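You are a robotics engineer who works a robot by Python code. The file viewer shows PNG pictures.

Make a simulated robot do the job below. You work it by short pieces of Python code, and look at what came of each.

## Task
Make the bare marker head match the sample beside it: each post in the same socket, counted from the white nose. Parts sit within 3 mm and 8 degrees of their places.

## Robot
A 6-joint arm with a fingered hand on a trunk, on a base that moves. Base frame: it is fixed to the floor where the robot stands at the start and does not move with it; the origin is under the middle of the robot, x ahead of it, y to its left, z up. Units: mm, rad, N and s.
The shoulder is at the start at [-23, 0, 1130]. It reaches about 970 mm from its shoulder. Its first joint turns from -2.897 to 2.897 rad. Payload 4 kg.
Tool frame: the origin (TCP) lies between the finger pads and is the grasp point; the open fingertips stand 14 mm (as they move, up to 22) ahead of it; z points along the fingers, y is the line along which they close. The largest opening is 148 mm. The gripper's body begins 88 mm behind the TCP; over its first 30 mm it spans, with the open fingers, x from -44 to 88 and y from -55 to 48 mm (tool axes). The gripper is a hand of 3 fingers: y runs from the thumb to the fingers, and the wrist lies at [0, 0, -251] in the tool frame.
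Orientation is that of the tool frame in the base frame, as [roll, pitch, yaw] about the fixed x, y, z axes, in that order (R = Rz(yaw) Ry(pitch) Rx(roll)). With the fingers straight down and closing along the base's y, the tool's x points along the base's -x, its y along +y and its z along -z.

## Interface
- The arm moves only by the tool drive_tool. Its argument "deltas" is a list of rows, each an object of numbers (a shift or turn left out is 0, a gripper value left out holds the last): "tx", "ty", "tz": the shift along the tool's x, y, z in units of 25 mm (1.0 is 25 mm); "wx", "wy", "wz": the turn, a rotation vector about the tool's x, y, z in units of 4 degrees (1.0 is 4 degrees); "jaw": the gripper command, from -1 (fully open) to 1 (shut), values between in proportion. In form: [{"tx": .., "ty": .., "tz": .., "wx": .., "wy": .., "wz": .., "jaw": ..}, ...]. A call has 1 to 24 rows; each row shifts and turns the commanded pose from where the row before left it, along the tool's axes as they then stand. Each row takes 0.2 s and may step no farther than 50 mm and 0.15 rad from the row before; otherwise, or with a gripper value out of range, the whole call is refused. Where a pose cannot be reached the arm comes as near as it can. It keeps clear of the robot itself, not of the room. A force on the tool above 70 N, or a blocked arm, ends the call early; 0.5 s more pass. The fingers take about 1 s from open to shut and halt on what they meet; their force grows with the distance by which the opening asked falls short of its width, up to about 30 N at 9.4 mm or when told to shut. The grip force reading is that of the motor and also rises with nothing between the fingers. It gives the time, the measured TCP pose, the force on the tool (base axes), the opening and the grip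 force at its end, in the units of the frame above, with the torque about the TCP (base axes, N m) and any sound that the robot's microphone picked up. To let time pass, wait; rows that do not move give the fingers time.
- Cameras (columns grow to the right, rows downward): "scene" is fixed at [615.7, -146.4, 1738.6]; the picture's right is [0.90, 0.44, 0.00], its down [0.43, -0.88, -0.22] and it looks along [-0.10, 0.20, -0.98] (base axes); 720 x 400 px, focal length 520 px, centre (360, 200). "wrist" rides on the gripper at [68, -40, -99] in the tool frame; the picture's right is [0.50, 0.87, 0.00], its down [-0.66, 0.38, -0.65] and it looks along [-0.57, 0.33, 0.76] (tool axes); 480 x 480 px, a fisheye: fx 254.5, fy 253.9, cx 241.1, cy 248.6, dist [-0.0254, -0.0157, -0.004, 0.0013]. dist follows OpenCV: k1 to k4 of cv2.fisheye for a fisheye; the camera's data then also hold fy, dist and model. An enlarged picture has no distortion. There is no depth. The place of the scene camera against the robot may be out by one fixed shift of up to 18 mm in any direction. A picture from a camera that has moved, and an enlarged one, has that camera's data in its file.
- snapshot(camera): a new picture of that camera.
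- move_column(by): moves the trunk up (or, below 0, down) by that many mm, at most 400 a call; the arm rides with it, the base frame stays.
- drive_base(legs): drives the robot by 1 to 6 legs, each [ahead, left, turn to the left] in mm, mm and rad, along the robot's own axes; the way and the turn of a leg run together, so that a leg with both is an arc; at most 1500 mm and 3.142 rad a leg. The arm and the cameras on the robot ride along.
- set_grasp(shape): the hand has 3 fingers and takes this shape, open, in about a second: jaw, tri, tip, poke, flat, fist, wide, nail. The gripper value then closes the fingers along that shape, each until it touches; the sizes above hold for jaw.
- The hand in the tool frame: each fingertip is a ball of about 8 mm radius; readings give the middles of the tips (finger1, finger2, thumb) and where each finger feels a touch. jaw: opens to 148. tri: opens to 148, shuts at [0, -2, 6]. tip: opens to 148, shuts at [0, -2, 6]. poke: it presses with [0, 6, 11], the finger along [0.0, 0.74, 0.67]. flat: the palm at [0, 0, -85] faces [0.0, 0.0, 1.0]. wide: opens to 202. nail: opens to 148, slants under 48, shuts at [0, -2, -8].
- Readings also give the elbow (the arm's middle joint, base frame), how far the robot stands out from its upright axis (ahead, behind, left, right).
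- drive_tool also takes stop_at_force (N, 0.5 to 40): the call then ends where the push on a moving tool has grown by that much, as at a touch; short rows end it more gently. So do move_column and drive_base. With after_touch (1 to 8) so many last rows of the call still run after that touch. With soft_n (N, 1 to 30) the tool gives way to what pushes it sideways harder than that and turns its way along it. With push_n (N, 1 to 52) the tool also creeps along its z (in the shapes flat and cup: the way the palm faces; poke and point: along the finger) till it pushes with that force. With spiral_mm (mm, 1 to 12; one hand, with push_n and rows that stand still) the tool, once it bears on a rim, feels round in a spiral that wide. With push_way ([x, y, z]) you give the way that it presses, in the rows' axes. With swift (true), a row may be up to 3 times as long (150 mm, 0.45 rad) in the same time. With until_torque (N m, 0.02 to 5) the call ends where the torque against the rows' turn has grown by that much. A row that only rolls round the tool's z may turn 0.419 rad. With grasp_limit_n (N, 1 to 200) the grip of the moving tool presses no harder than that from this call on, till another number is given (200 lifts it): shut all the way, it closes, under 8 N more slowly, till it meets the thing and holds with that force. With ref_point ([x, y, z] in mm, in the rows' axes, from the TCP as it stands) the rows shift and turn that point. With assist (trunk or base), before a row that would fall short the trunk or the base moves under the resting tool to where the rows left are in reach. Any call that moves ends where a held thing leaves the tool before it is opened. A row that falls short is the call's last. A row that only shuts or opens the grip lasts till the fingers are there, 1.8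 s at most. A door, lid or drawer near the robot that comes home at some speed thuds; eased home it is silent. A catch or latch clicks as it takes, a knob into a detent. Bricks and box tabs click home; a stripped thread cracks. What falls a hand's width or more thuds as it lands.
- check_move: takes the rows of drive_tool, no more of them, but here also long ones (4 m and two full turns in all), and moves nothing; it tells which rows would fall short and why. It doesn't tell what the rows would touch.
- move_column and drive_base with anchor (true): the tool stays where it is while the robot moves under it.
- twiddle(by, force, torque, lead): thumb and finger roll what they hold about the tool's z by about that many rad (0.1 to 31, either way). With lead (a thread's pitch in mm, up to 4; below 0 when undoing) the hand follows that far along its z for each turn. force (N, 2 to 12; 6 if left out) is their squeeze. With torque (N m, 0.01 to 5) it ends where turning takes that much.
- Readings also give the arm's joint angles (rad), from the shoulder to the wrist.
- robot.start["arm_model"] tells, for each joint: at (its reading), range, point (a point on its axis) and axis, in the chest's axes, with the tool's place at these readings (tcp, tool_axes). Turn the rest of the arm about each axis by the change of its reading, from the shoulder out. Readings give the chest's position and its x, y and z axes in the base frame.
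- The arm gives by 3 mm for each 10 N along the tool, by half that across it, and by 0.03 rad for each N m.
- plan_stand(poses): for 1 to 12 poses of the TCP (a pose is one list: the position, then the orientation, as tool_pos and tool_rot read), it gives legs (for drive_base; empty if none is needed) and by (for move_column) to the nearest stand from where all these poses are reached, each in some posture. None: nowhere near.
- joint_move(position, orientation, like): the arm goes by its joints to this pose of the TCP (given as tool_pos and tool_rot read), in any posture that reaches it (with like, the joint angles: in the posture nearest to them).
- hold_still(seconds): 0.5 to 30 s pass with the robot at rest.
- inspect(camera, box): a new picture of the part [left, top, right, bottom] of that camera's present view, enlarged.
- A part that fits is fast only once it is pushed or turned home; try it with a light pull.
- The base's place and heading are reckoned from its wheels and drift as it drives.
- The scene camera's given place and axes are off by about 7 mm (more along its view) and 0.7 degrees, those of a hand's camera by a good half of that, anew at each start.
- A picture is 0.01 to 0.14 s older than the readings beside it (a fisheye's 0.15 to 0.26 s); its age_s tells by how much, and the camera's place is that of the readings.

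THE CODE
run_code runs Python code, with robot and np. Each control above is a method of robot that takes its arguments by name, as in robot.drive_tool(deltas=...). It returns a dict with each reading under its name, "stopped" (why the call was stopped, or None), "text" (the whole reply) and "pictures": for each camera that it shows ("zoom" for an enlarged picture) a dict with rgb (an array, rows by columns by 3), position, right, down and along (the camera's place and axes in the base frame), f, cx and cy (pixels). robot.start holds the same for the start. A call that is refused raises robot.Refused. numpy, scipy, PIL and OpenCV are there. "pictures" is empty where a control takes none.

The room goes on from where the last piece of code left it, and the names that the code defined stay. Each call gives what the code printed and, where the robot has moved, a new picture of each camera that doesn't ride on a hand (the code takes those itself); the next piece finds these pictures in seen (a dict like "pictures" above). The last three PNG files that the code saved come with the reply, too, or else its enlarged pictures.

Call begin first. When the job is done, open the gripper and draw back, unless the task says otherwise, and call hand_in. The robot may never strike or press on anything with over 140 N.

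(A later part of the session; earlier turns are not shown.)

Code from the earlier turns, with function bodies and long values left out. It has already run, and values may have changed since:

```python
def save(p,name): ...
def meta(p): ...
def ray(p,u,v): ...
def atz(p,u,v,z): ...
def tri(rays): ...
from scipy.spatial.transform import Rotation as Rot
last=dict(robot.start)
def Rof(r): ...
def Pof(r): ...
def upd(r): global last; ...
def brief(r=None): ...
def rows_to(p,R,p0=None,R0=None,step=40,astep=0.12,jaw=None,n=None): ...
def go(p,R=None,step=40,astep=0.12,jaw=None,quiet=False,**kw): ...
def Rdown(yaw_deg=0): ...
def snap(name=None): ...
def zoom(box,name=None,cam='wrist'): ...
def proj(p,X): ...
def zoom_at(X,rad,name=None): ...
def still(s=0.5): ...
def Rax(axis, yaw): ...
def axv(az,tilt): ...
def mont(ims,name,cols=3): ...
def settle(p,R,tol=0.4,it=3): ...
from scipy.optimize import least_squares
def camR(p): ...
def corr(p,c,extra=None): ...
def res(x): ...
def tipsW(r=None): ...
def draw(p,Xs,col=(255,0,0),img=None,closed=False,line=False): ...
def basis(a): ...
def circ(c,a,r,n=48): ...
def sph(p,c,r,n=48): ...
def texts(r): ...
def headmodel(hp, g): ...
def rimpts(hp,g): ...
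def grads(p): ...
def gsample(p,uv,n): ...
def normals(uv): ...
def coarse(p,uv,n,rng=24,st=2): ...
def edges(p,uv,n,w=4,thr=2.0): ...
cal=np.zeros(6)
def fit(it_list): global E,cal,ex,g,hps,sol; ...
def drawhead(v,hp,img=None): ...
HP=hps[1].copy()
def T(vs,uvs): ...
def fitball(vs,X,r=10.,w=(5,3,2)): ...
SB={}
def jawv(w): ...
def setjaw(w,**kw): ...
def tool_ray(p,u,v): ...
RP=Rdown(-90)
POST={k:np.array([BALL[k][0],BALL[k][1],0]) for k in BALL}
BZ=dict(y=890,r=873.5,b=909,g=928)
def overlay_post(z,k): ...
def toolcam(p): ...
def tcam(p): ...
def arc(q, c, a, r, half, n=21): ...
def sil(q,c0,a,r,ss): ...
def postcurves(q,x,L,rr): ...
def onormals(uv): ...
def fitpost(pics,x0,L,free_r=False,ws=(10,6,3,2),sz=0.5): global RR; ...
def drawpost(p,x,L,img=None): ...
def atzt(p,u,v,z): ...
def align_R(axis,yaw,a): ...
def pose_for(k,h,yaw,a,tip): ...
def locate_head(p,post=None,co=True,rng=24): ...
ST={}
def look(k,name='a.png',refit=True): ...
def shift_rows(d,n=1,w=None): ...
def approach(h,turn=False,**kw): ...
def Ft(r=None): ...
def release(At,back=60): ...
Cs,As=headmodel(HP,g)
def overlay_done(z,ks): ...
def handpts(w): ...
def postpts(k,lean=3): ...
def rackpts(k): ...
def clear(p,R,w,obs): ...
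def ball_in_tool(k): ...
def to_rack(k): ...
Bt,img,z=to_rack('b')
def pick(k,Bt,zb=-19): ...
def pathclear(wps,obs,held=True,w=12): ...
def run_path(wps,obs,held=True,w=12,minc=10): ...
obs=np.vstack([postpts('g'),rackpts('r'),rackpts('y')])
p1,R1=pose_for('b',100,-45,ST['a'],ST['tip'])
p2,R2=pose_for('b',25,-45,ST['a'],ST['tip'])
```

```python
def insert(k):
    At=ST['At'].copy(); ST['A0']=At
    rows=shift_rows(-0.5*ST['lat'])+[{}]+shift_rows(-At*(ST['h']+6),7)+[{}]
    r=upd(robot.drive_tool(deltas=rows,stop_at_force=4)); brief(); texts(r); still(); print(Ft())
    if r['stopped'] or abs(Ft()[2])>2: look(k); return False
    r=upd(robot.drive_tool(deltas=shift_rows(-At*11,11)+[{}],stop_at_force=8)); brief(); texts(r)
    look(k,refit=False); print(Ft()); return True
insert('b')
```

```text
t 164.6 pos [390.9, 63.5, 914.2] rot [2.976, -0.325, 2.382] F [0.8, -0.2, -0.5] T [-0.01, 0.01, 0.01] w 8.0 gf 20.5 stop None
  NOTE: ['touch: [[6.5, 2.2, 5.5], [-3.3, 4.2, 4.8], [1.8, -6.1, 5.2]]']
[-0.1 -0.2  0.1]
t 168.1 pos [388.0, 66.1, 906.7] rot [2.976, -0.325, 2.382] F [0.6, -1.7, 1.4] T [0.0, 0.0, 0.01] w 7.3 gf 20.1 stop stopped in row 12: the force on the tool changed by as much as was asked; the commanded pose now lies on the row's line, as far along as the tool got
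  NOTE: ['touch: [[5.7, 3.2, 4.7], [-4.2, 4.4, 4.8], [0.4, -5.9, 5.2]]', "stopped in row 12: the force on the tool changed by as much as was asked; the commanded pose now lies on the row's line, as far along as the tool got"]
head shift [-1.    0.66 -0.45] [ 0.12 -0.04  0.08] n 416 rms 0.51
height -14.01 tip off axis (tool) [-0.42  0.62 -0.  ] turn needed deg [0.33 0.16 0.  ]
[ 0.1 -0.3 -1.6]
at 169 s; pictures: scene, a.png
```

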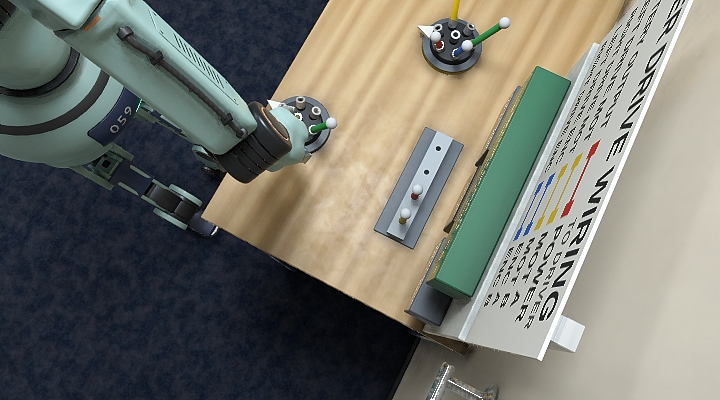

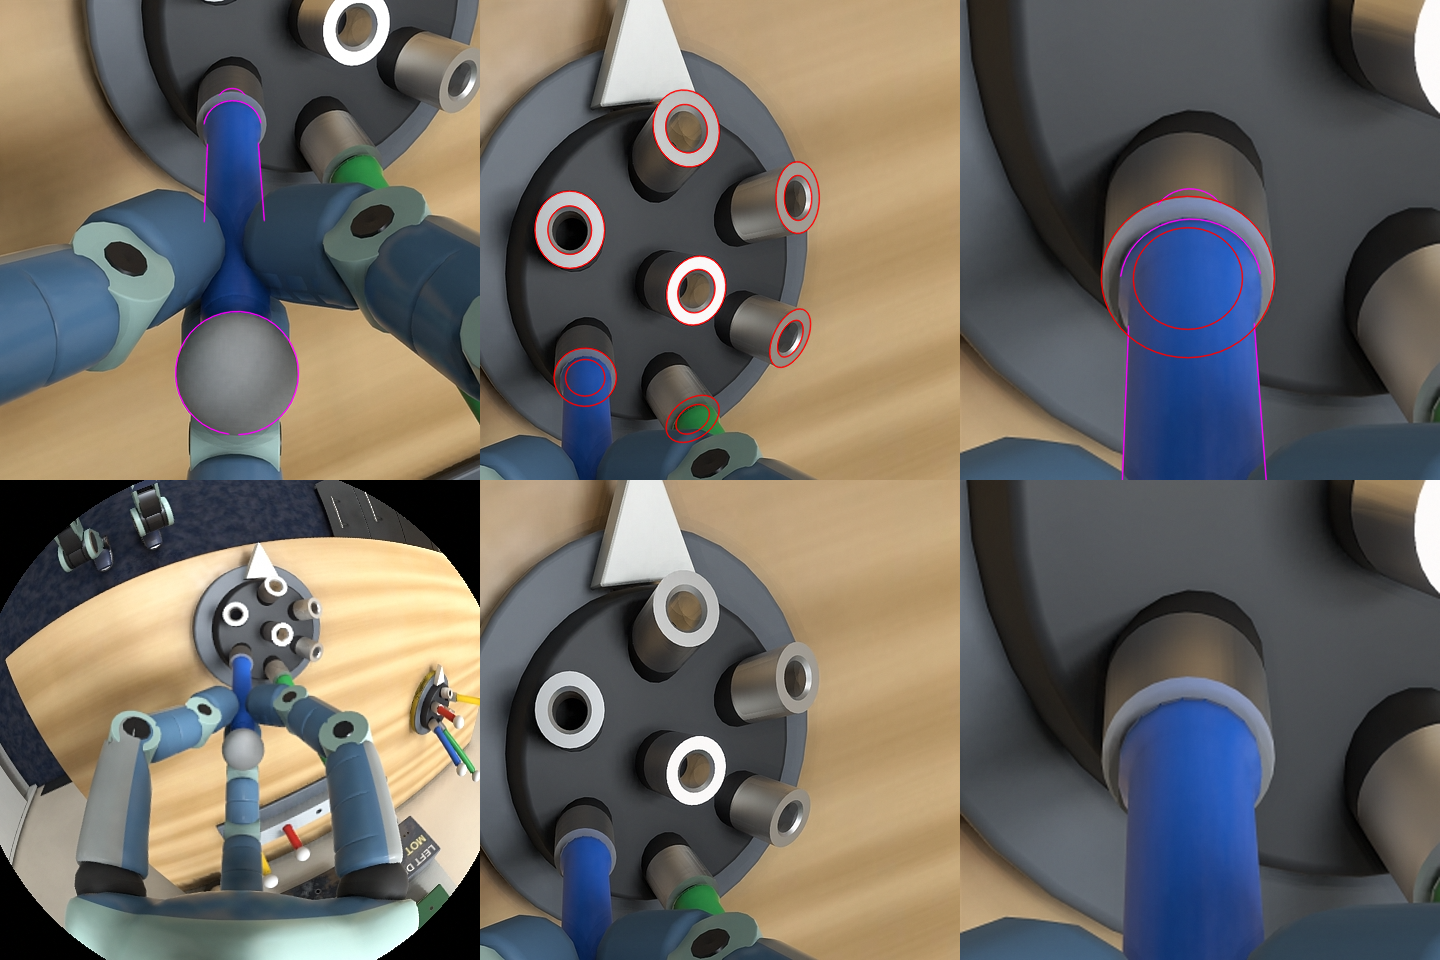

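```python
zq=zoom([260,85,380,175],'a.png','scene')
pg=postpts('g'); print('model clearance',clear(Pof(last),Rof(last),10,pg))
zz=zoom_at(pg[-1,:3]-[5,0,15],45); img=draw(corr(zz,cal),sph(corr(zz,cal),pg[-1,:3],9.4),line=True,closed=True); mont([img,zz['full']],'b.png',2)
print(last['text'])
```

```text
model clearance 36.18942176640404
clock: 168.6
tool_pos: [388.0, 66.1, 906.7]
tool_rot: [2.976, -0.325, 2.382]
wrist_force: [0.1, -1.1, 1.8]
mean force: [-0.16, -0.68, 1.45]
wrist_torque: [-0.02, 0.01, -0.03]
grip_width: 7.3
grip_force: 19.9
shape: jaw
fingertips: [[10.9, 5.9, 4.9], [-9.5, 5.8, 4.9], [-0.5, -10.5, 5.1]]
touch: [[5.9, 3.1, 5.2], [-4.4, 4.4, 5.4], [1.0, -6.3, 5.7]]
joint angles: [0.042, 0.454, 0.0, 2.042, 0.531, 0.728, -1.26]
elbow: [212.5, -5.5, 1425.1]
trunk travel left (down, up): [-280.0, 37.0]
robot x, y, heading: [-1.3, 0.2, -0.001]
stands out: [478.0, 274.0, 348.0, 260.0]
chest position: [-52.2, -0.3, 1134.0]
chest axes: [[0.9919, 0.0, -0.1272], [0.0, 1.0, 0.0001], [0.1272, -0.0001, 0.9919]]
at 169 s; pictures: a.png, b.png
```

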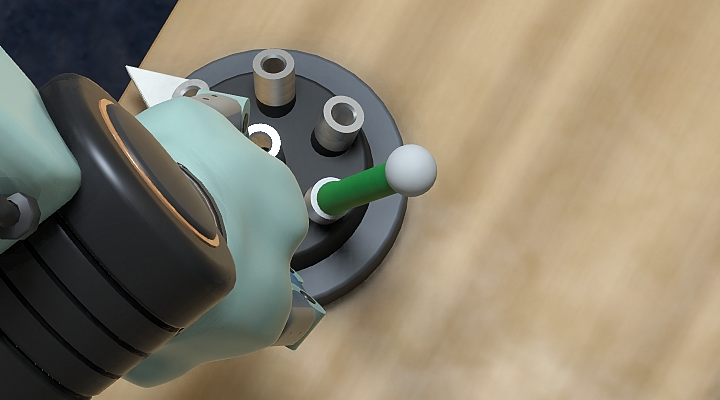

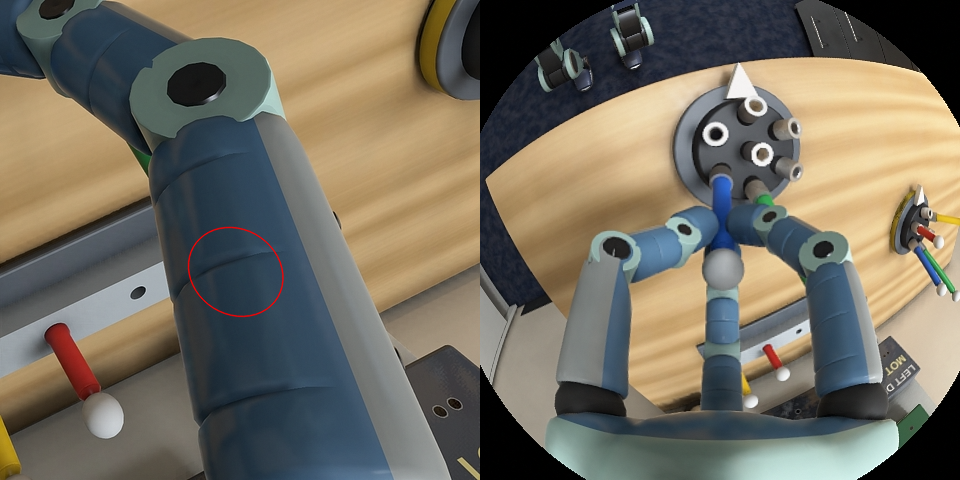

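```python
def ballpix(z,c,r=25):
    t=np.linspace(0,2*np.pi,40,endpoint=False); x=np.r_[c,r].astype(float)
    n=np.stack([np.cos(t),np.sin(t)],1)
    for j,w in enumerate((6,3,2)):
        uv=x[:2]+x[2]*n
        if j==0: uv=uv+coarse(z,uv,n,24)
        s_=np.arange(-w,w+.01,.25); U=uv[:,None]+s_[:,None]*n[:,None]; G=gsample(z,U,np.broadcast_to(n[:,None],U.shape)); e=uv+s_[G.argmax(1)][:,None]*n
        x=least_squares(lambda y:np.linalg.norm(e-y[:2],axis=1)-y[2],x,loss='cauchy').x
    return x.round(1)
def watch():
    z=zoom([260,85,380,175],None,'scene'); return ballpix(z,(411,169)),ballpix(z,(343,115),20),z
for i in range(3):
    still(0.7); print(watch()[:2])
At=ST['A0']
for i in range(3):
    r=upd(robot.drive_tool(deltas=shift_rows(-At*2.2,3)+[{},{},{}])); brief(); texts(r); print(Ft(),watch()[:2])
    if Ft()[2]<-17: break
za=zoom_at(Cs[2],18)
look('b',refit=False)
```

```text
(array([410.7, 170.2,  26.1]), array([343.2, 113.5,  19.1]))
(array([410.8, 170.2,  26.2]), array([343.2, 113.5,  19.1]))
(array([410.7, 170.2,  26.1]), array([343.1, 113.5,  19.1]))
t 172.4 pos [389.8, 66.2, 906.8] rot [2.976, -0.325, 2.382] F [0.5, -2.2, 5.6] T [-0.06, -0.02, -0.03] w 8.0 gf 19.2 stop None
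  NOTE: ['touch: [[6.0, 2.8, 5.0], [-4.0, 4.0, 4.8], [0.8, -6.8, 4.5]]']
[ 0.3 -0.6 -5.5] (array([410.7, 170.3,  26.1]), array([343.2, 113.6,  19.1]))
t 174.1 pos [390.0, 66.4, 906.3] rot [2.974, -0.325, 2.382] F [0.7, -3.6, 10.0] T [0.01, -0.01, 0.0] w 8.9 gf 19.7 stop None
  NOTE: ['touch: [[5.6, 2.7, 5.3], [-3.0, 4.7, 5.2], [1.1, -6.1, 5.2]]']
[  1.   -1.1 -11.5] (array([410.7, 170.2,  26.1]), array([343.1, 113.5,  19.1]))
t 175.8 pos [389.6, 65.9, 906.2] rot [2.974, -0.323, 2.381] F [0.9, -4.6, 12.5] T [0.03, 0.02, 0.0] w 8.4 gf 20.0 stop None
  NOTE: ['touch: [[5.6, 3.2, 4.3], [-4.4, 3.2, 5.1], [1.8, -6.1, 5.3]]']
[  0.7   0.1 -14. ] (array([410.8, 170.2,  26.2]), array([343.2, 113.5,  19.1]))
head shift [ 0.4  -0.1   0.02] [ 0.07 -0.01  0.03] n 410 rms 0.51
height -15.1 tip off axis (tool) [-0.68  1.21  0.01] turn needed deg [0.5  0.26 0.01]
at 176 s; pictures: scene, a.png
```

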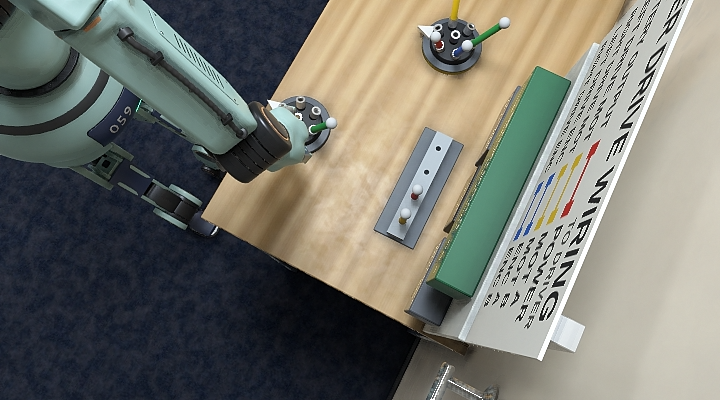

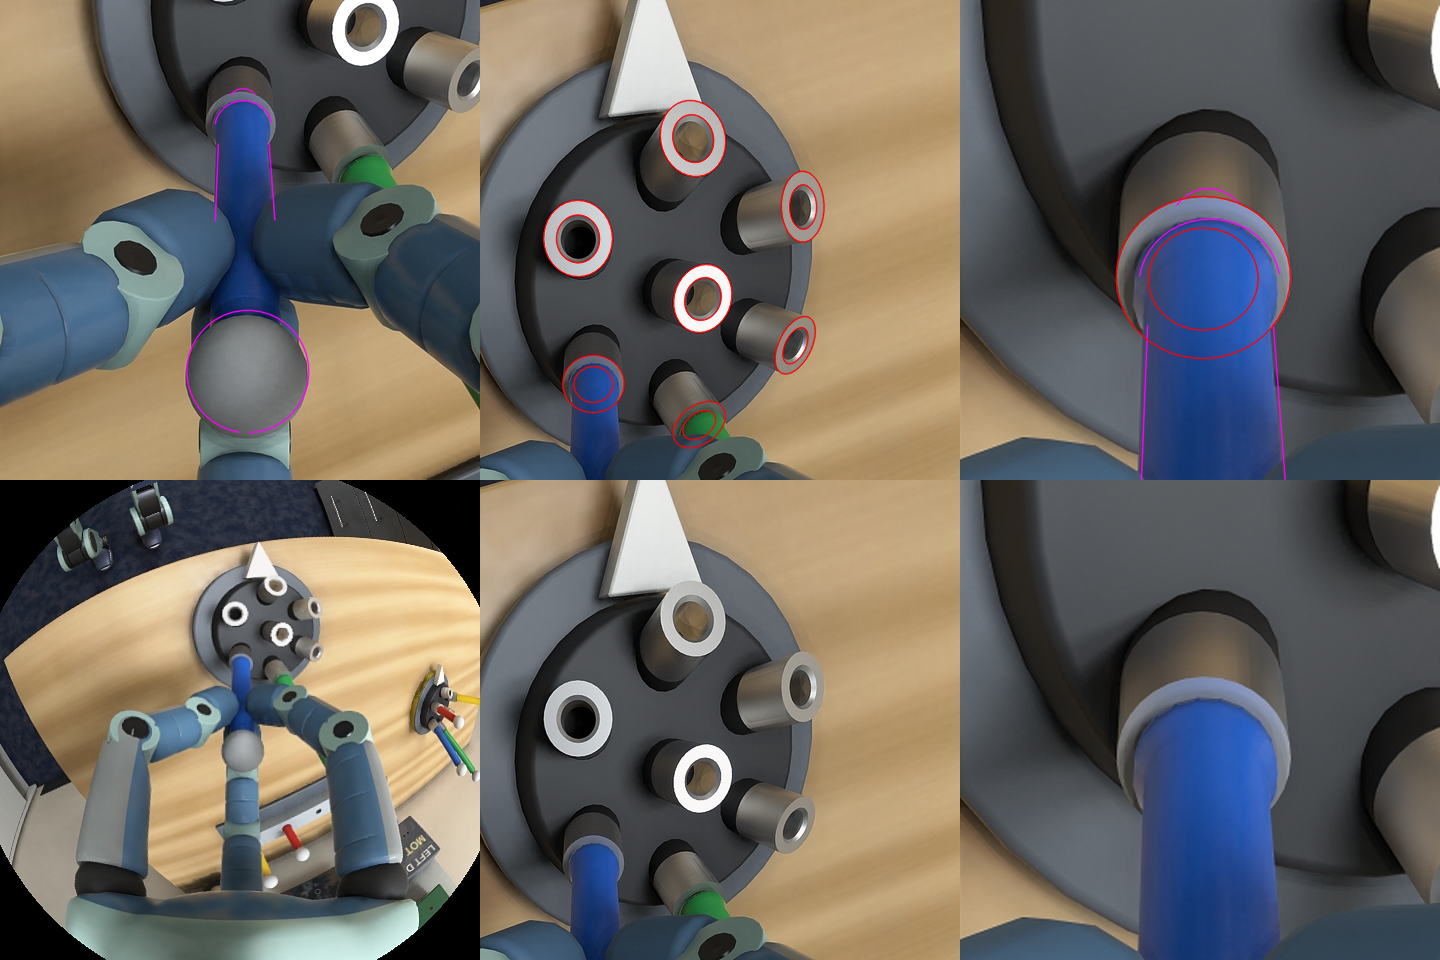

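```python
r=upd(robot.drive_tool(deltas=shift_rows(-At*3,4)+[{},{},{}])); brief(); texts(r); print(Ft(),watch()[:2])
zb=zoom_at(Cs[2],18)
for d in (5,3,2,1.5):
    r=upd(robot.drive_tool(deltas=shift_rows(At*d,4)+[{},{},{}])); brief(); texts(r); print(Ft())
    if Ft()[2]>-0.3: break
zc=zoom_at(Cs[2],18)
r=upd(robot.drive_tool(deltas=shift_rows(At*1.5,3)+[{},{},{}],stop_at_force=4)); brief(); texts(r); print(Ft())
zd=zoom_at(Cs[2],18)
mont([zb,zc,zd],'a.png')
```

```text
t 177.9 pos [389.1, 66.6, 905.5] rot [2.972, -0.323, 2.381] F [1.7, -4.1, 19.2] T [0.02, 0.05, -0.01] w 9.6 gf 20.4 stop None
  NOTE: ['touch: [[5.8, 2.6, 5.7], [-4.2, 2.6, 5.5], [0.6, -6.7, 4.8]]']
[  1.8   0.2 -19. ] (array([410.7, 170.1,  26.1]), array([343.2, 113.5,  19.2]))
t 179.4 pos [389.2, 67.5, 906.4] rot [2.974, -0.323, 2.381] F [1.3, -1.8, 6.4] T [0.01, -0.01, 0.02] w 9.5 gf 20.0 stop None
  NOTE: ['touch: [[6.2, 3.3, 4.6], [-4.6, 2.9, 4.0], [0.2, -6.2, 5.5]]']
[ 0.2 -0.1 -8.2]
t 180.9 pos [389.0, 67.7, 906.8] rot [2.976, -0.324, 2.382] F [1.4, -1.5, 2.9] T [0.01, -0.03, 0.01] w 9.5 gf 19.9 stop None
  NOTE: ['touch: [[6.9, 2.7, 5.3], [-3.9, 3.6, 5.1], [0.6, -5.2, 4.6]]']
[-0.2 -0.2 -3.3]
t 182.4 pos [390.3, 66.9, 906.9] rot [2.976, -0.324, 2.382] F [0.7, -0.5, 0.7] T [0.01, 0.02, 0.02] w 9.3 gf 20.1 stop None
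  NOTE: ['touch: [[5.5, 3.1, 5.6], [-4.0, 3.2, 4.9], [0.4, -6.4, 4.8]]']
[-0.  -0.  -0.4]
t 183.9 pos [389.5, 66.9, 909.1] rot [2.976, -0.324, 2.382] F [0.9, -0.4, 0.9] T [0.02, 0.02, 0.02] w 9.3 gf 19.5 stop None
  NOTE: ['touch: [[5.9, 3.4, 4.5], [-3.8, 3.5, 4.6], [1.0, -7.0, 5.0]]']
[-0.4  0.1  0. ]
t 185.3 pos [390.9, 65.6, 908.8] rot [2.976, -0.324, 2.382] F [-0.3, 0.2, 0.7] T [-0.03, 0.04, 0.03] w 9.3 gf 20.0 stop None
  NOTE: ['touch: [[5.6, 3.0, 5.6], [-4.2, 2.9, 4.3], [1.3, -6.3, 5.4]]']
[-0.2  0.1  0. ]
at 185 s; pictures: scene, a.png
```

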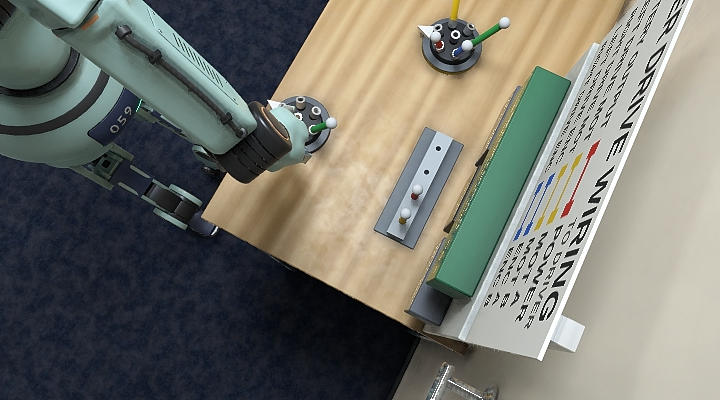

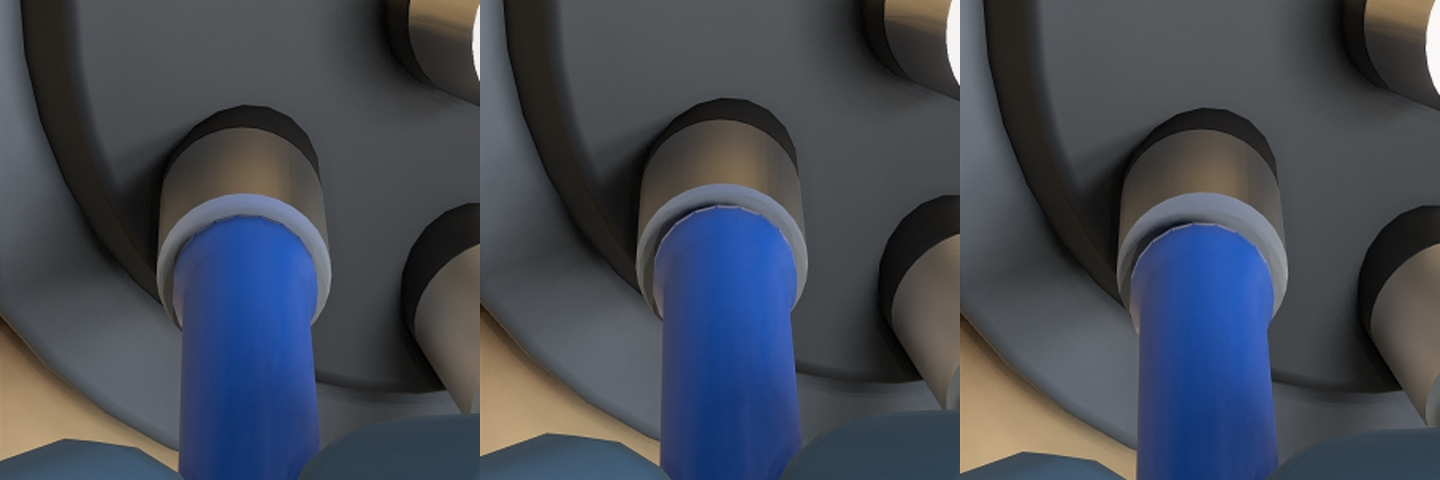

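```python
r=upd(robot.drive_tool(deltas=shift_rows(-At*5,6)+[{},{},{}],stop_at_force=5)); brief(); print(Ft())
za=zoom_at(Cs[2],18)
release(At); still()
zb=zoom_at(Cs[2],18); zc=zoom_at(HP[:3]+[20,-20,35],85); mont([za,zb,overlay_done(zc,'gb')],'a.png')
zq=zoom([260,85,380,175],'b.png','scene')
```

```text
t 187.3 pos [388.5, 67.0, 906.5] rot [2.976, -0.324, 2.382] F [0.6, -1.2, 3.5] T [0.04, 0.02, -0.01] w 9.3 gf 19.6 stop None
[ 0.1 -0.7 -2.9]
t 189.1 pos [388.5, 67.6, 904.5] rot [2.976, -0.324, 2.382] F [-0.2, 0.3, 0.1] T [0.02, 0.0, -0.01] w 34.6 gf 0.1 stop None
t 191.9 pos [397.7, 47.4, 962.4] rot [2.976, -0.324, 2.382] F [0.7, -0.5, -0.9] T [0.03, 0.04, 0.02] w 34.6 gf 0.2 stop None
at 192 s; pictures: scene, a.png, b.png
```

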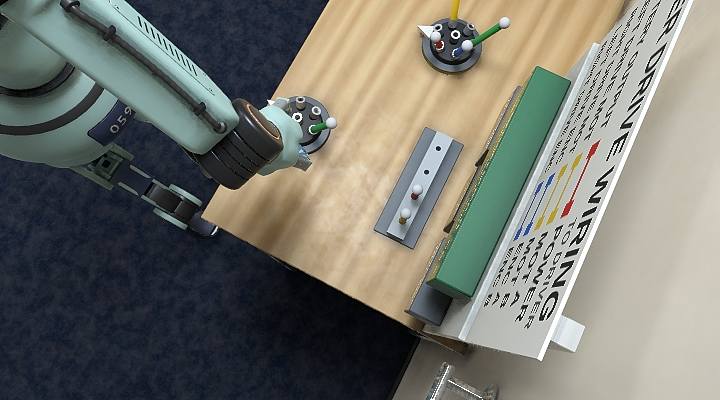

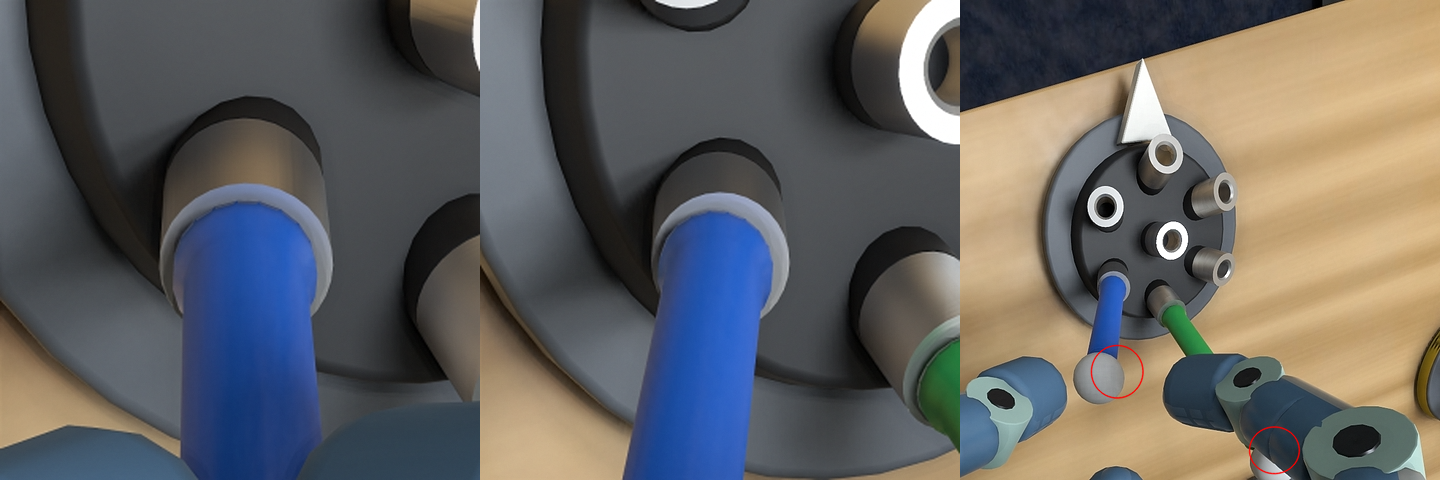

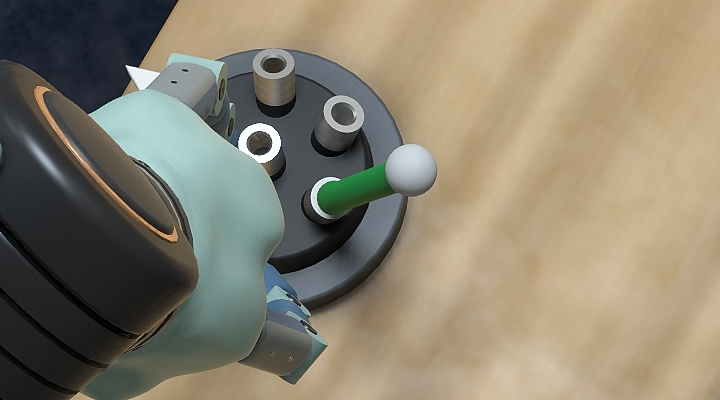

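```python
RP=Rdown(-102)
print('rack',min(clear(POST['y']+[0,0,BZ['y']-19+h],RP,35,rackpts('r')) for h in range(0,60,5)))
obs=np.vstack([postpts('g',5),postpts('b',5)])
if run_path([(Pof(last)+[5,-12,45],Rof(last)),([540,38.4,1000],RP)],obs,held=False,w=35,minc=8):
    Bt,img,z=to_rack('y'); mont([img,z['full']],'a.png',2); print(last['stands out'])
```

```text
rack 12.86071954295462
clearances [21, 60]
every row is in reach
t 196.6 pos [540.7, 36.2, 1002.4] rot [3.141, -0.004, 1.365] F [0.3, -0.2, 0.6] T [0.0, 0.02, 0.02] w 34.6 gf 0.0 stop None
t 202.0 pos [618.4, 37.6, 922.6] rot [3.141, 0.007, 1.363] F [0.4, -0.4, 0.8] T [0.02, -0.01, 0.02] w 34.6 gf 0.1 stop None
  err [ 0.9 -0.8  0.6] [-0.03 -0.4  -0.09]
ball in tool: by readings [ 0.7 -0.8 32.8] by picture [ 2.8 -0.8 33. ]
[669.0, 274.0, 348.0, 260.0]
at 202 s; pictures: scene, a.png
```

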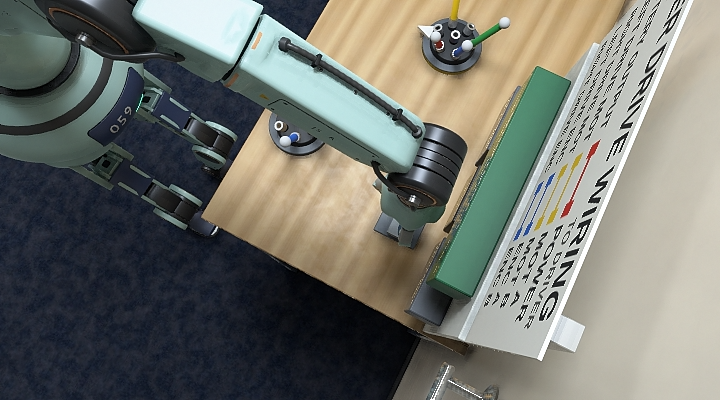

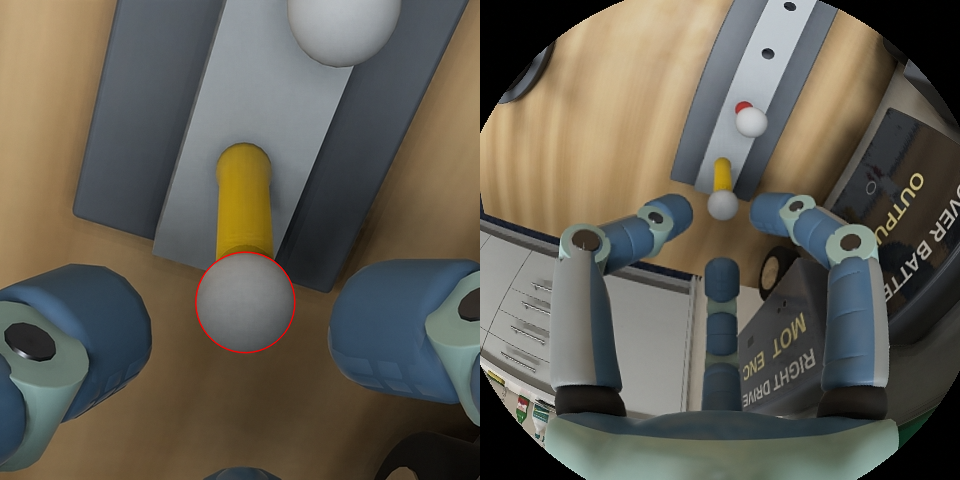

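```python
print(pick('y',Bt,zb=-17))
```

```text
t 205.0 pos [617.2, 40.0, 872.8] rot [3.139, 0.005, 1.363] F [0.0, -0.4, 0.2] T [0.0, -0.04, 0.02] w 34.6 gf 0.0 stop None
ball in tool: by readings [ -1.5   0.9 -17.1] by picture [ -0.2   0.8 -16.9]
t 207.7 pos [617.0, 40.0, 872.8] rot [3.139, 0.005, 1.363] F [-0.2, -0.1, 0.2] T [-0.01, -0.02, 0.0] w 9.5 gf 5.9 stop None
  NOTE: ['touch: [[3.2, 3.1, 5.3], [-7.2, 4.6, 5.2], [-1.2, -4.1, 5.3]]']
t 208.5 pos [617.0, 40.1, 872.8] rot [3.139, 0.005, 1.363] F [-0.4, 0.7, -0.2] T [-0.02, 0.0, -0.02] w 8.8 gf 12.1 stop None
  NOTE: ['touch: [[3.2, 3.6, 5.1], [-7.4, 4.6, 4.3], [-1.1, -4.1, 5.3]]']
t 210.3 pos [617.1, 41.2, 901.5] rot [3.139, 0.005, 1.363] F [-0.4, 0.7, -0.9] T [0.02, -0.03, -0.04] w 8.8 gf 11.7 stop None
  NOTE: ['touch: [[2.3, 4.1, 5.6], [-7.2, 4.8, 4.9], [-1.0, -4.5, 4.1]]']
t 211.0 pos [617.1, 41.2, 901.4] rot [3.139, 0.005, 1.363] F [0.2, 0.0, 0.3] T [0.0, 0.03, 0.0] w 9.5 gf 20.2 stop None
  NOTE: ['touch: [[2.5, 3.1, 5.9], [-7.6, 5.3, 5.8], [-0.5, -4.2, 5.1]]']
ball [ -2.14   1.45 -16.61] tilt deg [-0.41 -0.23] r [ 9.4   6.95  3.97  5.95 14.3 ] tip [-2.71  1.14 62.69] rms 1.3
ball [ -2.84   1.79 -16.8 ] tilt deg [ 0.34 -0.5 ] r [ 9.4   6.95  3.97  5.95 14.3 ] tip [-2.37  1.1  62.5 ] rms 0.8
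True
at 212 s; pictures: scene, a.png
```

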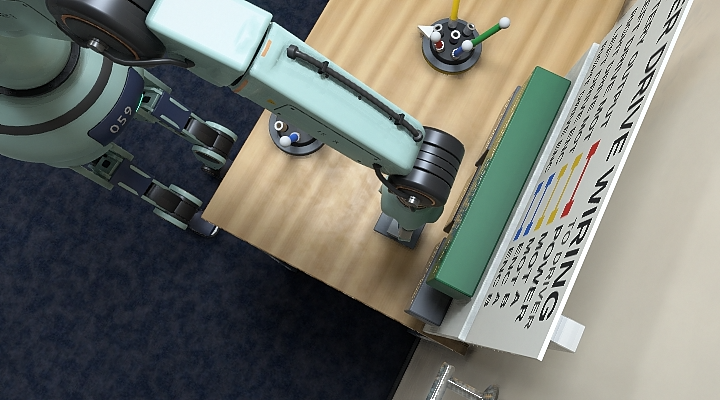

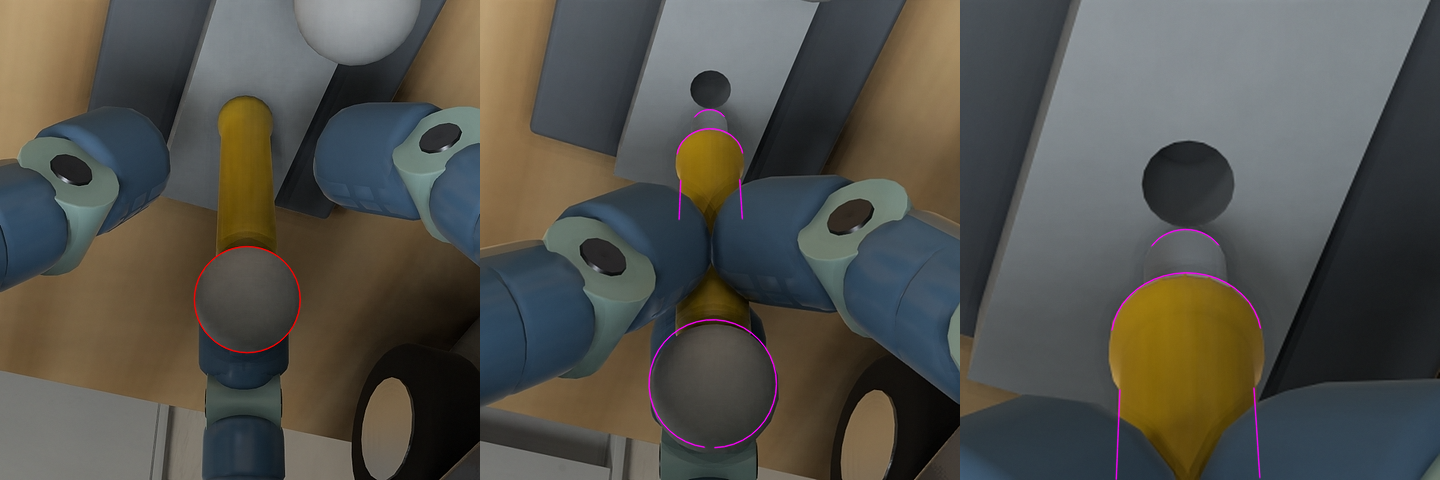

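```python
def postcurves(q,x,L,rr):
    B=x[:3]; a=np.array([x[3],x[4],1.]); a/=np.linalg.norm(a)
    out=[sph(q,B,rr[0],41),arc(q,B+a*L,a,rr[1],80 if L>60 else 50),arc(q,B+a*(L+rr[4]),a,rr[2],55,15)]
    if L>80: out+=sil(q,B,a,rr[3],np.linspace(min(42,L-16),L-9,10))
    return out
obs=np.vstack([postpts('g',5),postpts('b',5),rackpts('r')]+[np.r_[v,12][None] for v in SB.values()])
YAW=-120
p1,R1=pose_for('y',110,YAW,ST['a'],ST['tip']); p2,R2=pose_for('y',25,YAW,ST['a'],ST['tip']); print(p1,p2)
if run_path([([612,40,990],RP),([520,160,1040],RP),(p1,R1),(p2,R2)],obs):
    ST['ws']=(10,8,5,3,2); look('y'); texts(last)
```

```text
[ 337.01921911  215.28156354 1007.36476048] [346.62426168 187.68379162 927.54555137]
clearances [25, 56, 53, 61]
every row is in reach
t 217.9 pos [346.9, 188.7, 926.3] rot [2.869, 0.233, 1.016] F [0.3, 0.5, 0.4] T [0.01, -0.03, 0.02] w 9.4 gf 13.9 stop None
ball [ -2.09   1.78 -18.04] tilt deg [-0.32 -0.89] r [ 9.4   6.95  3.97  5.95 14.3 ] tip [-2.53  0.55 61.24] rms 0.74
head shift [ 0.54  1.54 -0.36] [ 0.   -0.05  0.01] n 255 rms 0.55
height 25.1 tip off axis (tool) [-0.39 -1.26 -0.  ] turn needed deg [-0.78  0.57  0.  ]
  NOTE: ['touch: [[2.6, 4.6, 5.4], [-7.4, 5.4, 5.2], [-1.4, -4.4, 4.6]]']
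at 218 s; pictures: scene, a.png
```

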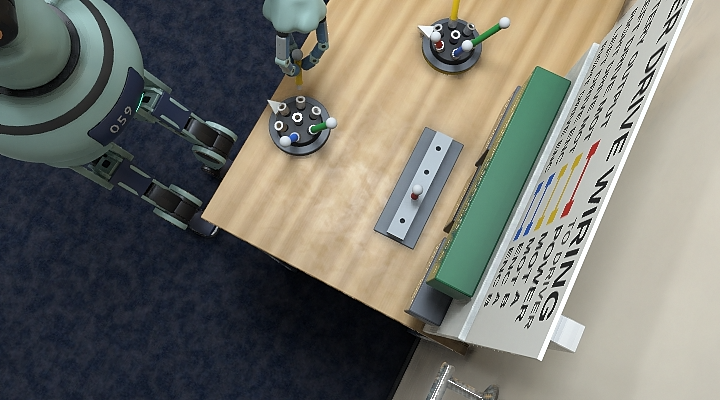

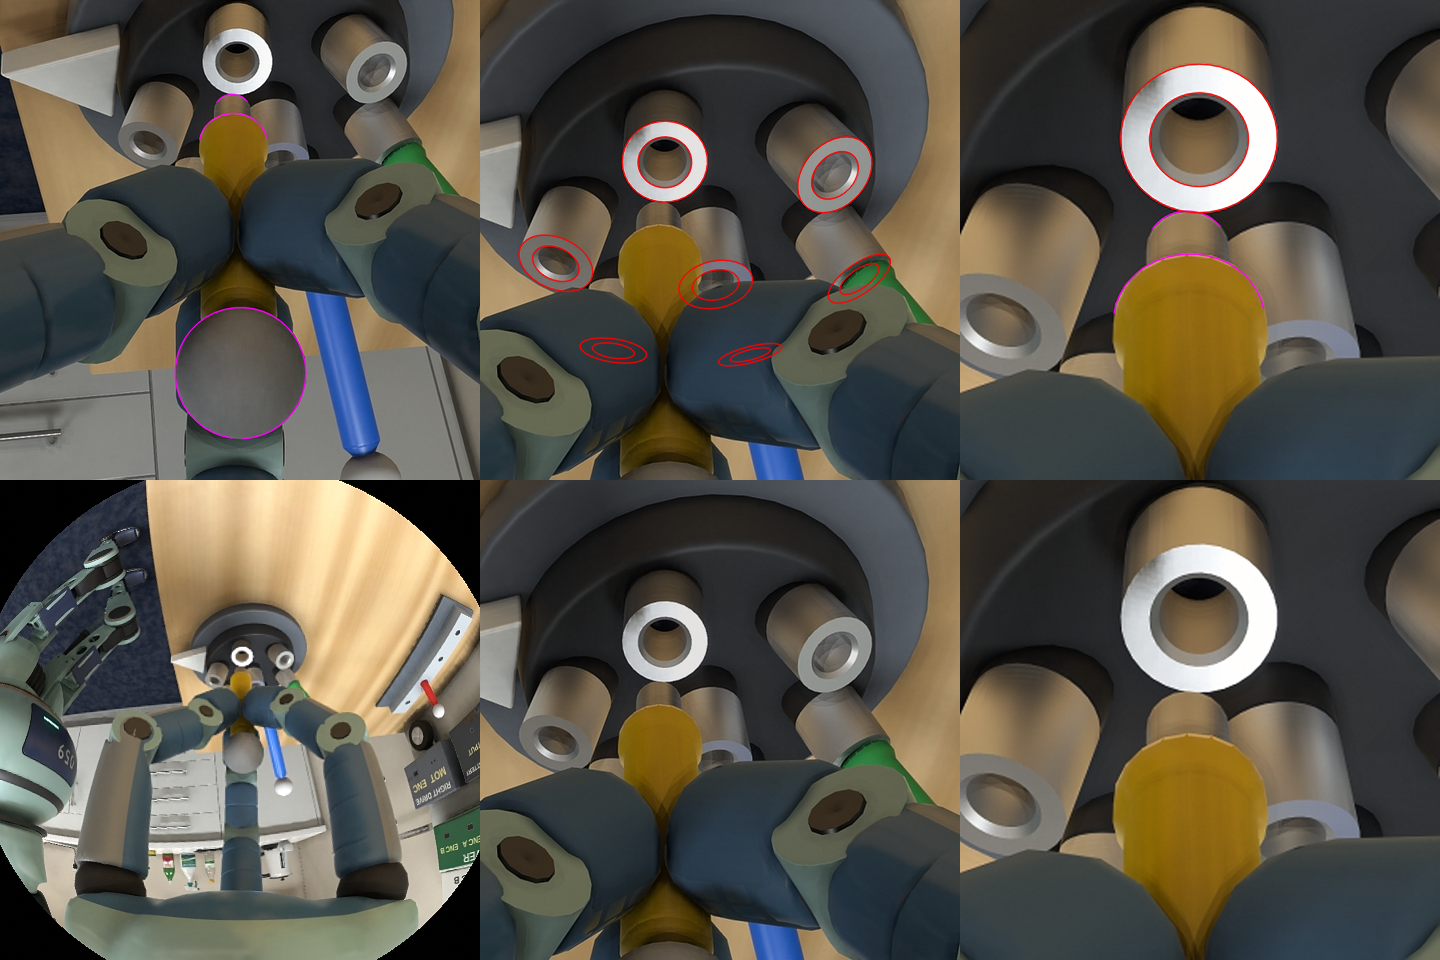

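```python
approach(5,turn=True); look('y'); approach(2); look('y')
```

```text
t 220.1 pos [350.0, 179.8, 906.8] rot [2.855, 0.23, 1.019] F [0.5, -0.2, -0.4] T [0.0, 0.03, -0.05] w 8.8 gf 13.8 stop None
  NOTE: ['touch: [[3.9, 4.6, 5.6], [-6.9, 5.4, 5.1], [-0.8, -4.3, 4.9]]']
ball [ -1.42   1.29 -18.2 ] tilt deg [-0.82  0.41] r [ 9.4   6.95  3.97  5.95 14.3 ] tip [-2.56  1.85 61.09] rms 0.55
head shift [ 0.41 -0.03 -0.54] [-0.06  0.1  -0.12] n 164 rms 0.64
height 4.77 tip off axis (tool) [-0.17  1.64  0.03] turn needed deg [1.45 0.84 0.01]
t 221.5 pos [349.0, 181.3, 904.7] rot [2.856, 0.23, 1.019] F [0.6, 0.0, -1.3] T [0.06, -0.02, -0.03] w 8.9 gf 13.4 stop None
  NOTE: ['touch: [[4.1, 3.8, 5.0], [-6.4, 4.3, 5.0], [-0.7, -4.1, 4.8]]']
ball [ -1.4    1.13 -18.24] tilt deg [-0.81  0.63] r [ 9.4   6.95  3.97  5.95 14.3 ] tip [-2.53  2.   61.05] rms 0.52
head shift [0.99 0.62 0.97] [-0.66  0.05  0.04] n 160 rms 0.82
height 2.14 tip off axis (tool) [ 0.22 -0.33 -0.  ] turn needed deg [1.23 0.38 0.01]
at 222 s; pictures: scene, a.png
```

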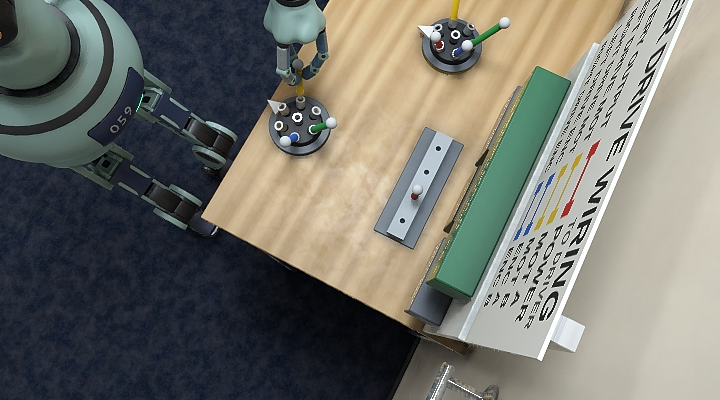

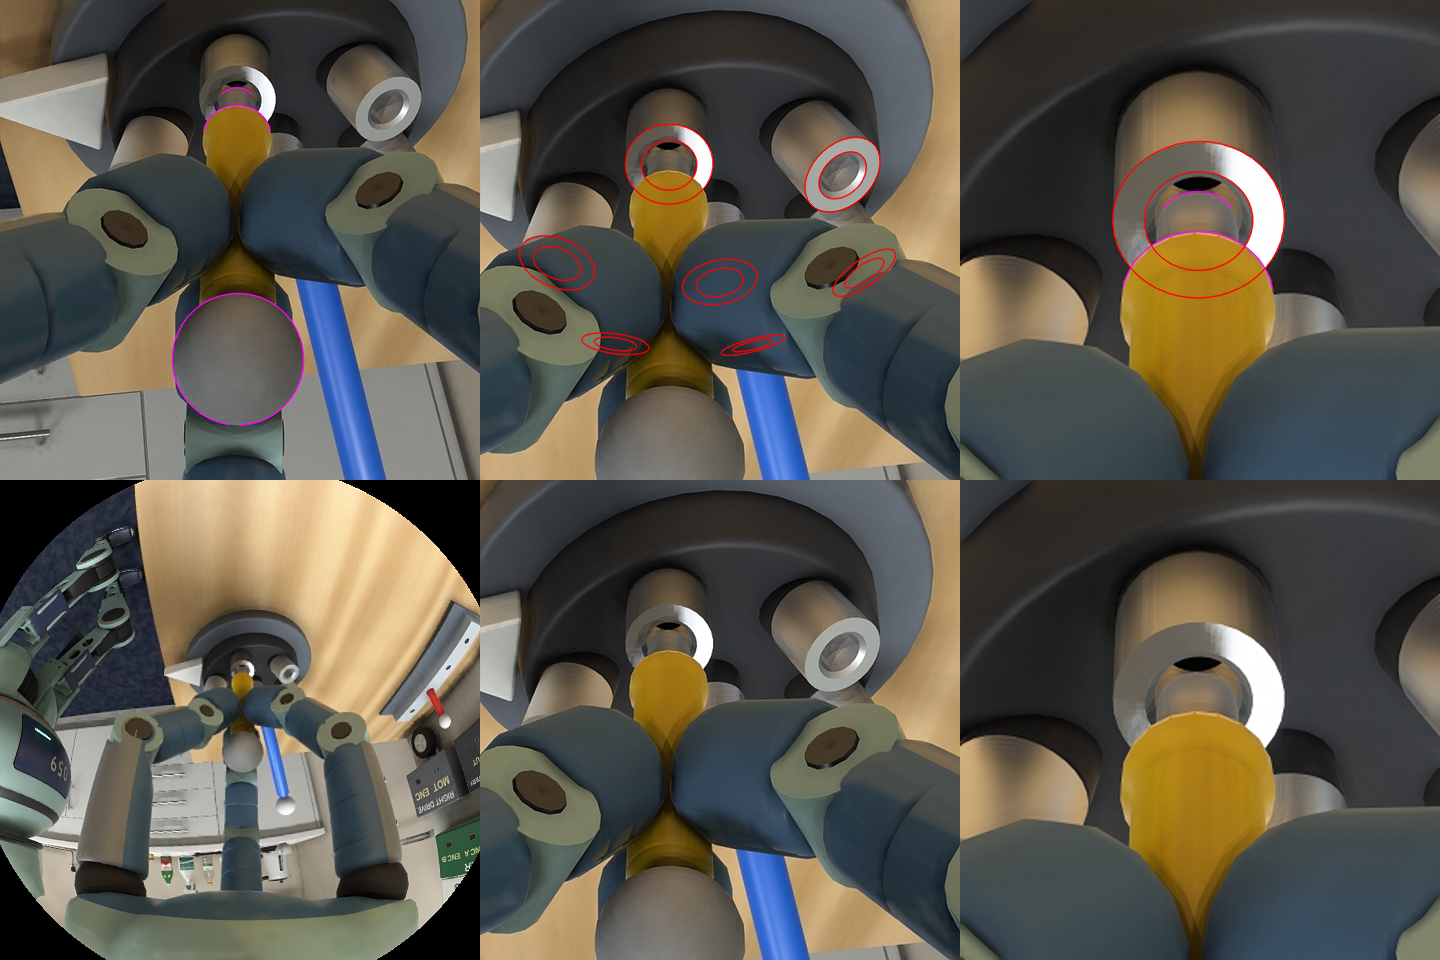

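```python
insert('y')
```

```text
t 224.5 pos [349.2, 180.2, 896.6] rot [2.855, 0.23, 1.019] F [-0.2, 0.2, 0.3] T [-0.02, 0.01, -0.04] w 9.5 gf 14.1 stop None
  NOTE: ['touch: [[4.2, 4.2, 5.1], [-6.9, 4.9, 5.1], [-1.3, -4.9, 5.4]]']
[0.3 0.1 0.2]
t 227.9 pos [351.0, 174.3, 886.8] rot [2.855, 0.228, 1.019] F [-0.9, 1.4, 4.0] T [-0.01, 0.0, -0.02] w 9.2 gf 19.8 stop None
  NOTE: ['touch: [[4.0, 4.7, 5.1], [-7.2, 4.6, 4.1], [-0.9, -4.0, 4.7]]']
head shift [ 0.58  0.38 -1.16] [ 0.05  0.07 -0.08] n 150 rms 0.89
height -15.73 tip off axis (tool) [-0.38  0.55  0.01] turn needed deg [1.7  0.84 0.01]
[-0.4  0.1 -4.7]
at 228 s; pictures: scene, a.png
```

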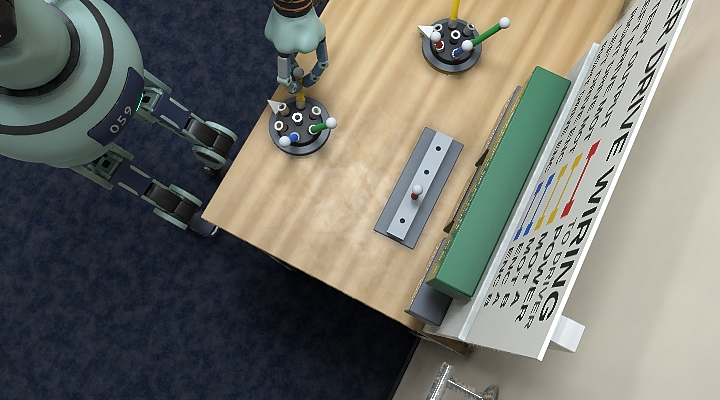

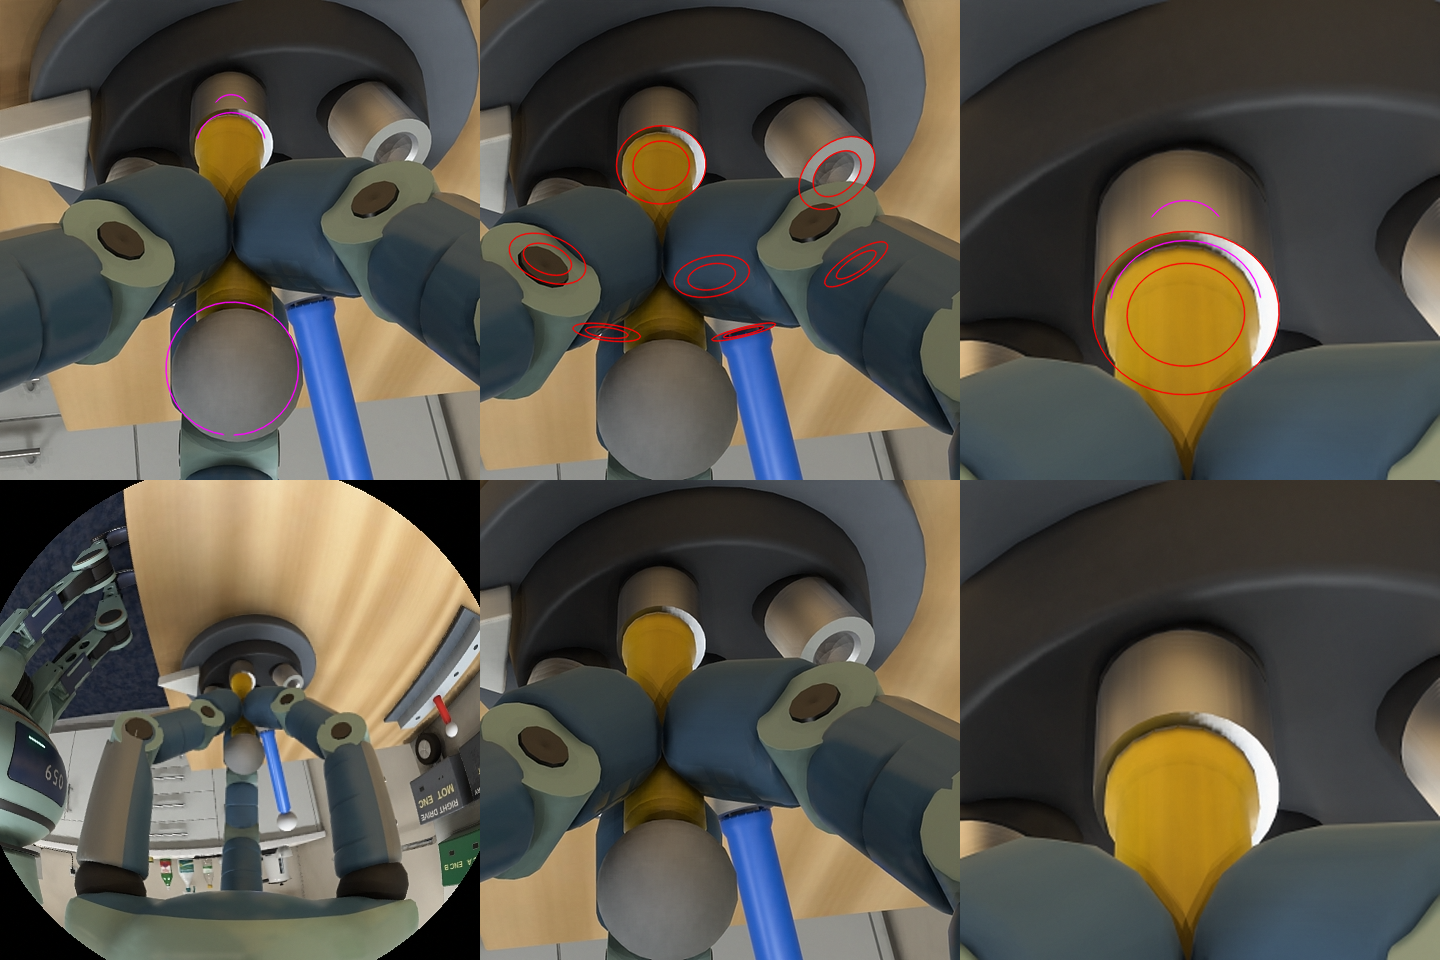

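```python
za=zoom_at(Cs[2],14)
At=ST['A0']; ref=[float(v) for v in ST['x'][:3]+ST['a']*ST['L']]
w=-At*np.radians(60)
r=upd(robot.drive_tool(deltas=shift_rows([0,0,0],12,w)+[{},{}],ref_point=ref,until_torque=0.15)); brief(); texts(r); print(Ft())
zb=zoom_at(Cs[5],18)
for d in (1.5,1.5,1.5):
    r=upd(robot.drive_tool(deltas=shift_rows(At*d,3)+[{},{},{}])); print(Ft()); texts(r)
    if Ft()[2]>2: break
zc=zoom_at(Cs[5],18)
mont([za,zb,zc],'a.png')
```

```text
t 231.7 pos [354.8, 174.8, 888.7] rot [2.785, -0.125, 0.027] F [-0.2, 1.4, 4.6] T [-0.03, 0.02, 0.02] w 9.7 gf 19.8 stop None
  NOTE: ['touch: [[3.4, 4.0, 4.6], [-6.9, 4.9, 4.7], [-0.7, -3.0, 4.8]]']
[ 0.1  0.1 -4.9]
[-0.1 -0.1 -1.3]
  NOTE: ['touch: [[2.9, 4.2, 4.8], [-7.5, 5.3, 4.2], [-0.6, -3.8, 5.6]]']
[ 0.1 -0.1  0.2]
  NOTE: ['touch: [[3.7, 4.1, 4.3], [-8.0, 5.7, 4.0], [-1.6, -4.8, 5.1]]']
[ 0.  -0.3 -0.1]
  NOTE: ['touch: [[3.0, 4.5, 5.0], [-7.2, 4.3, 4.5], [-0.6, -3.6, 5.2]]']
at 237 s; pictures: scene, a.png
```

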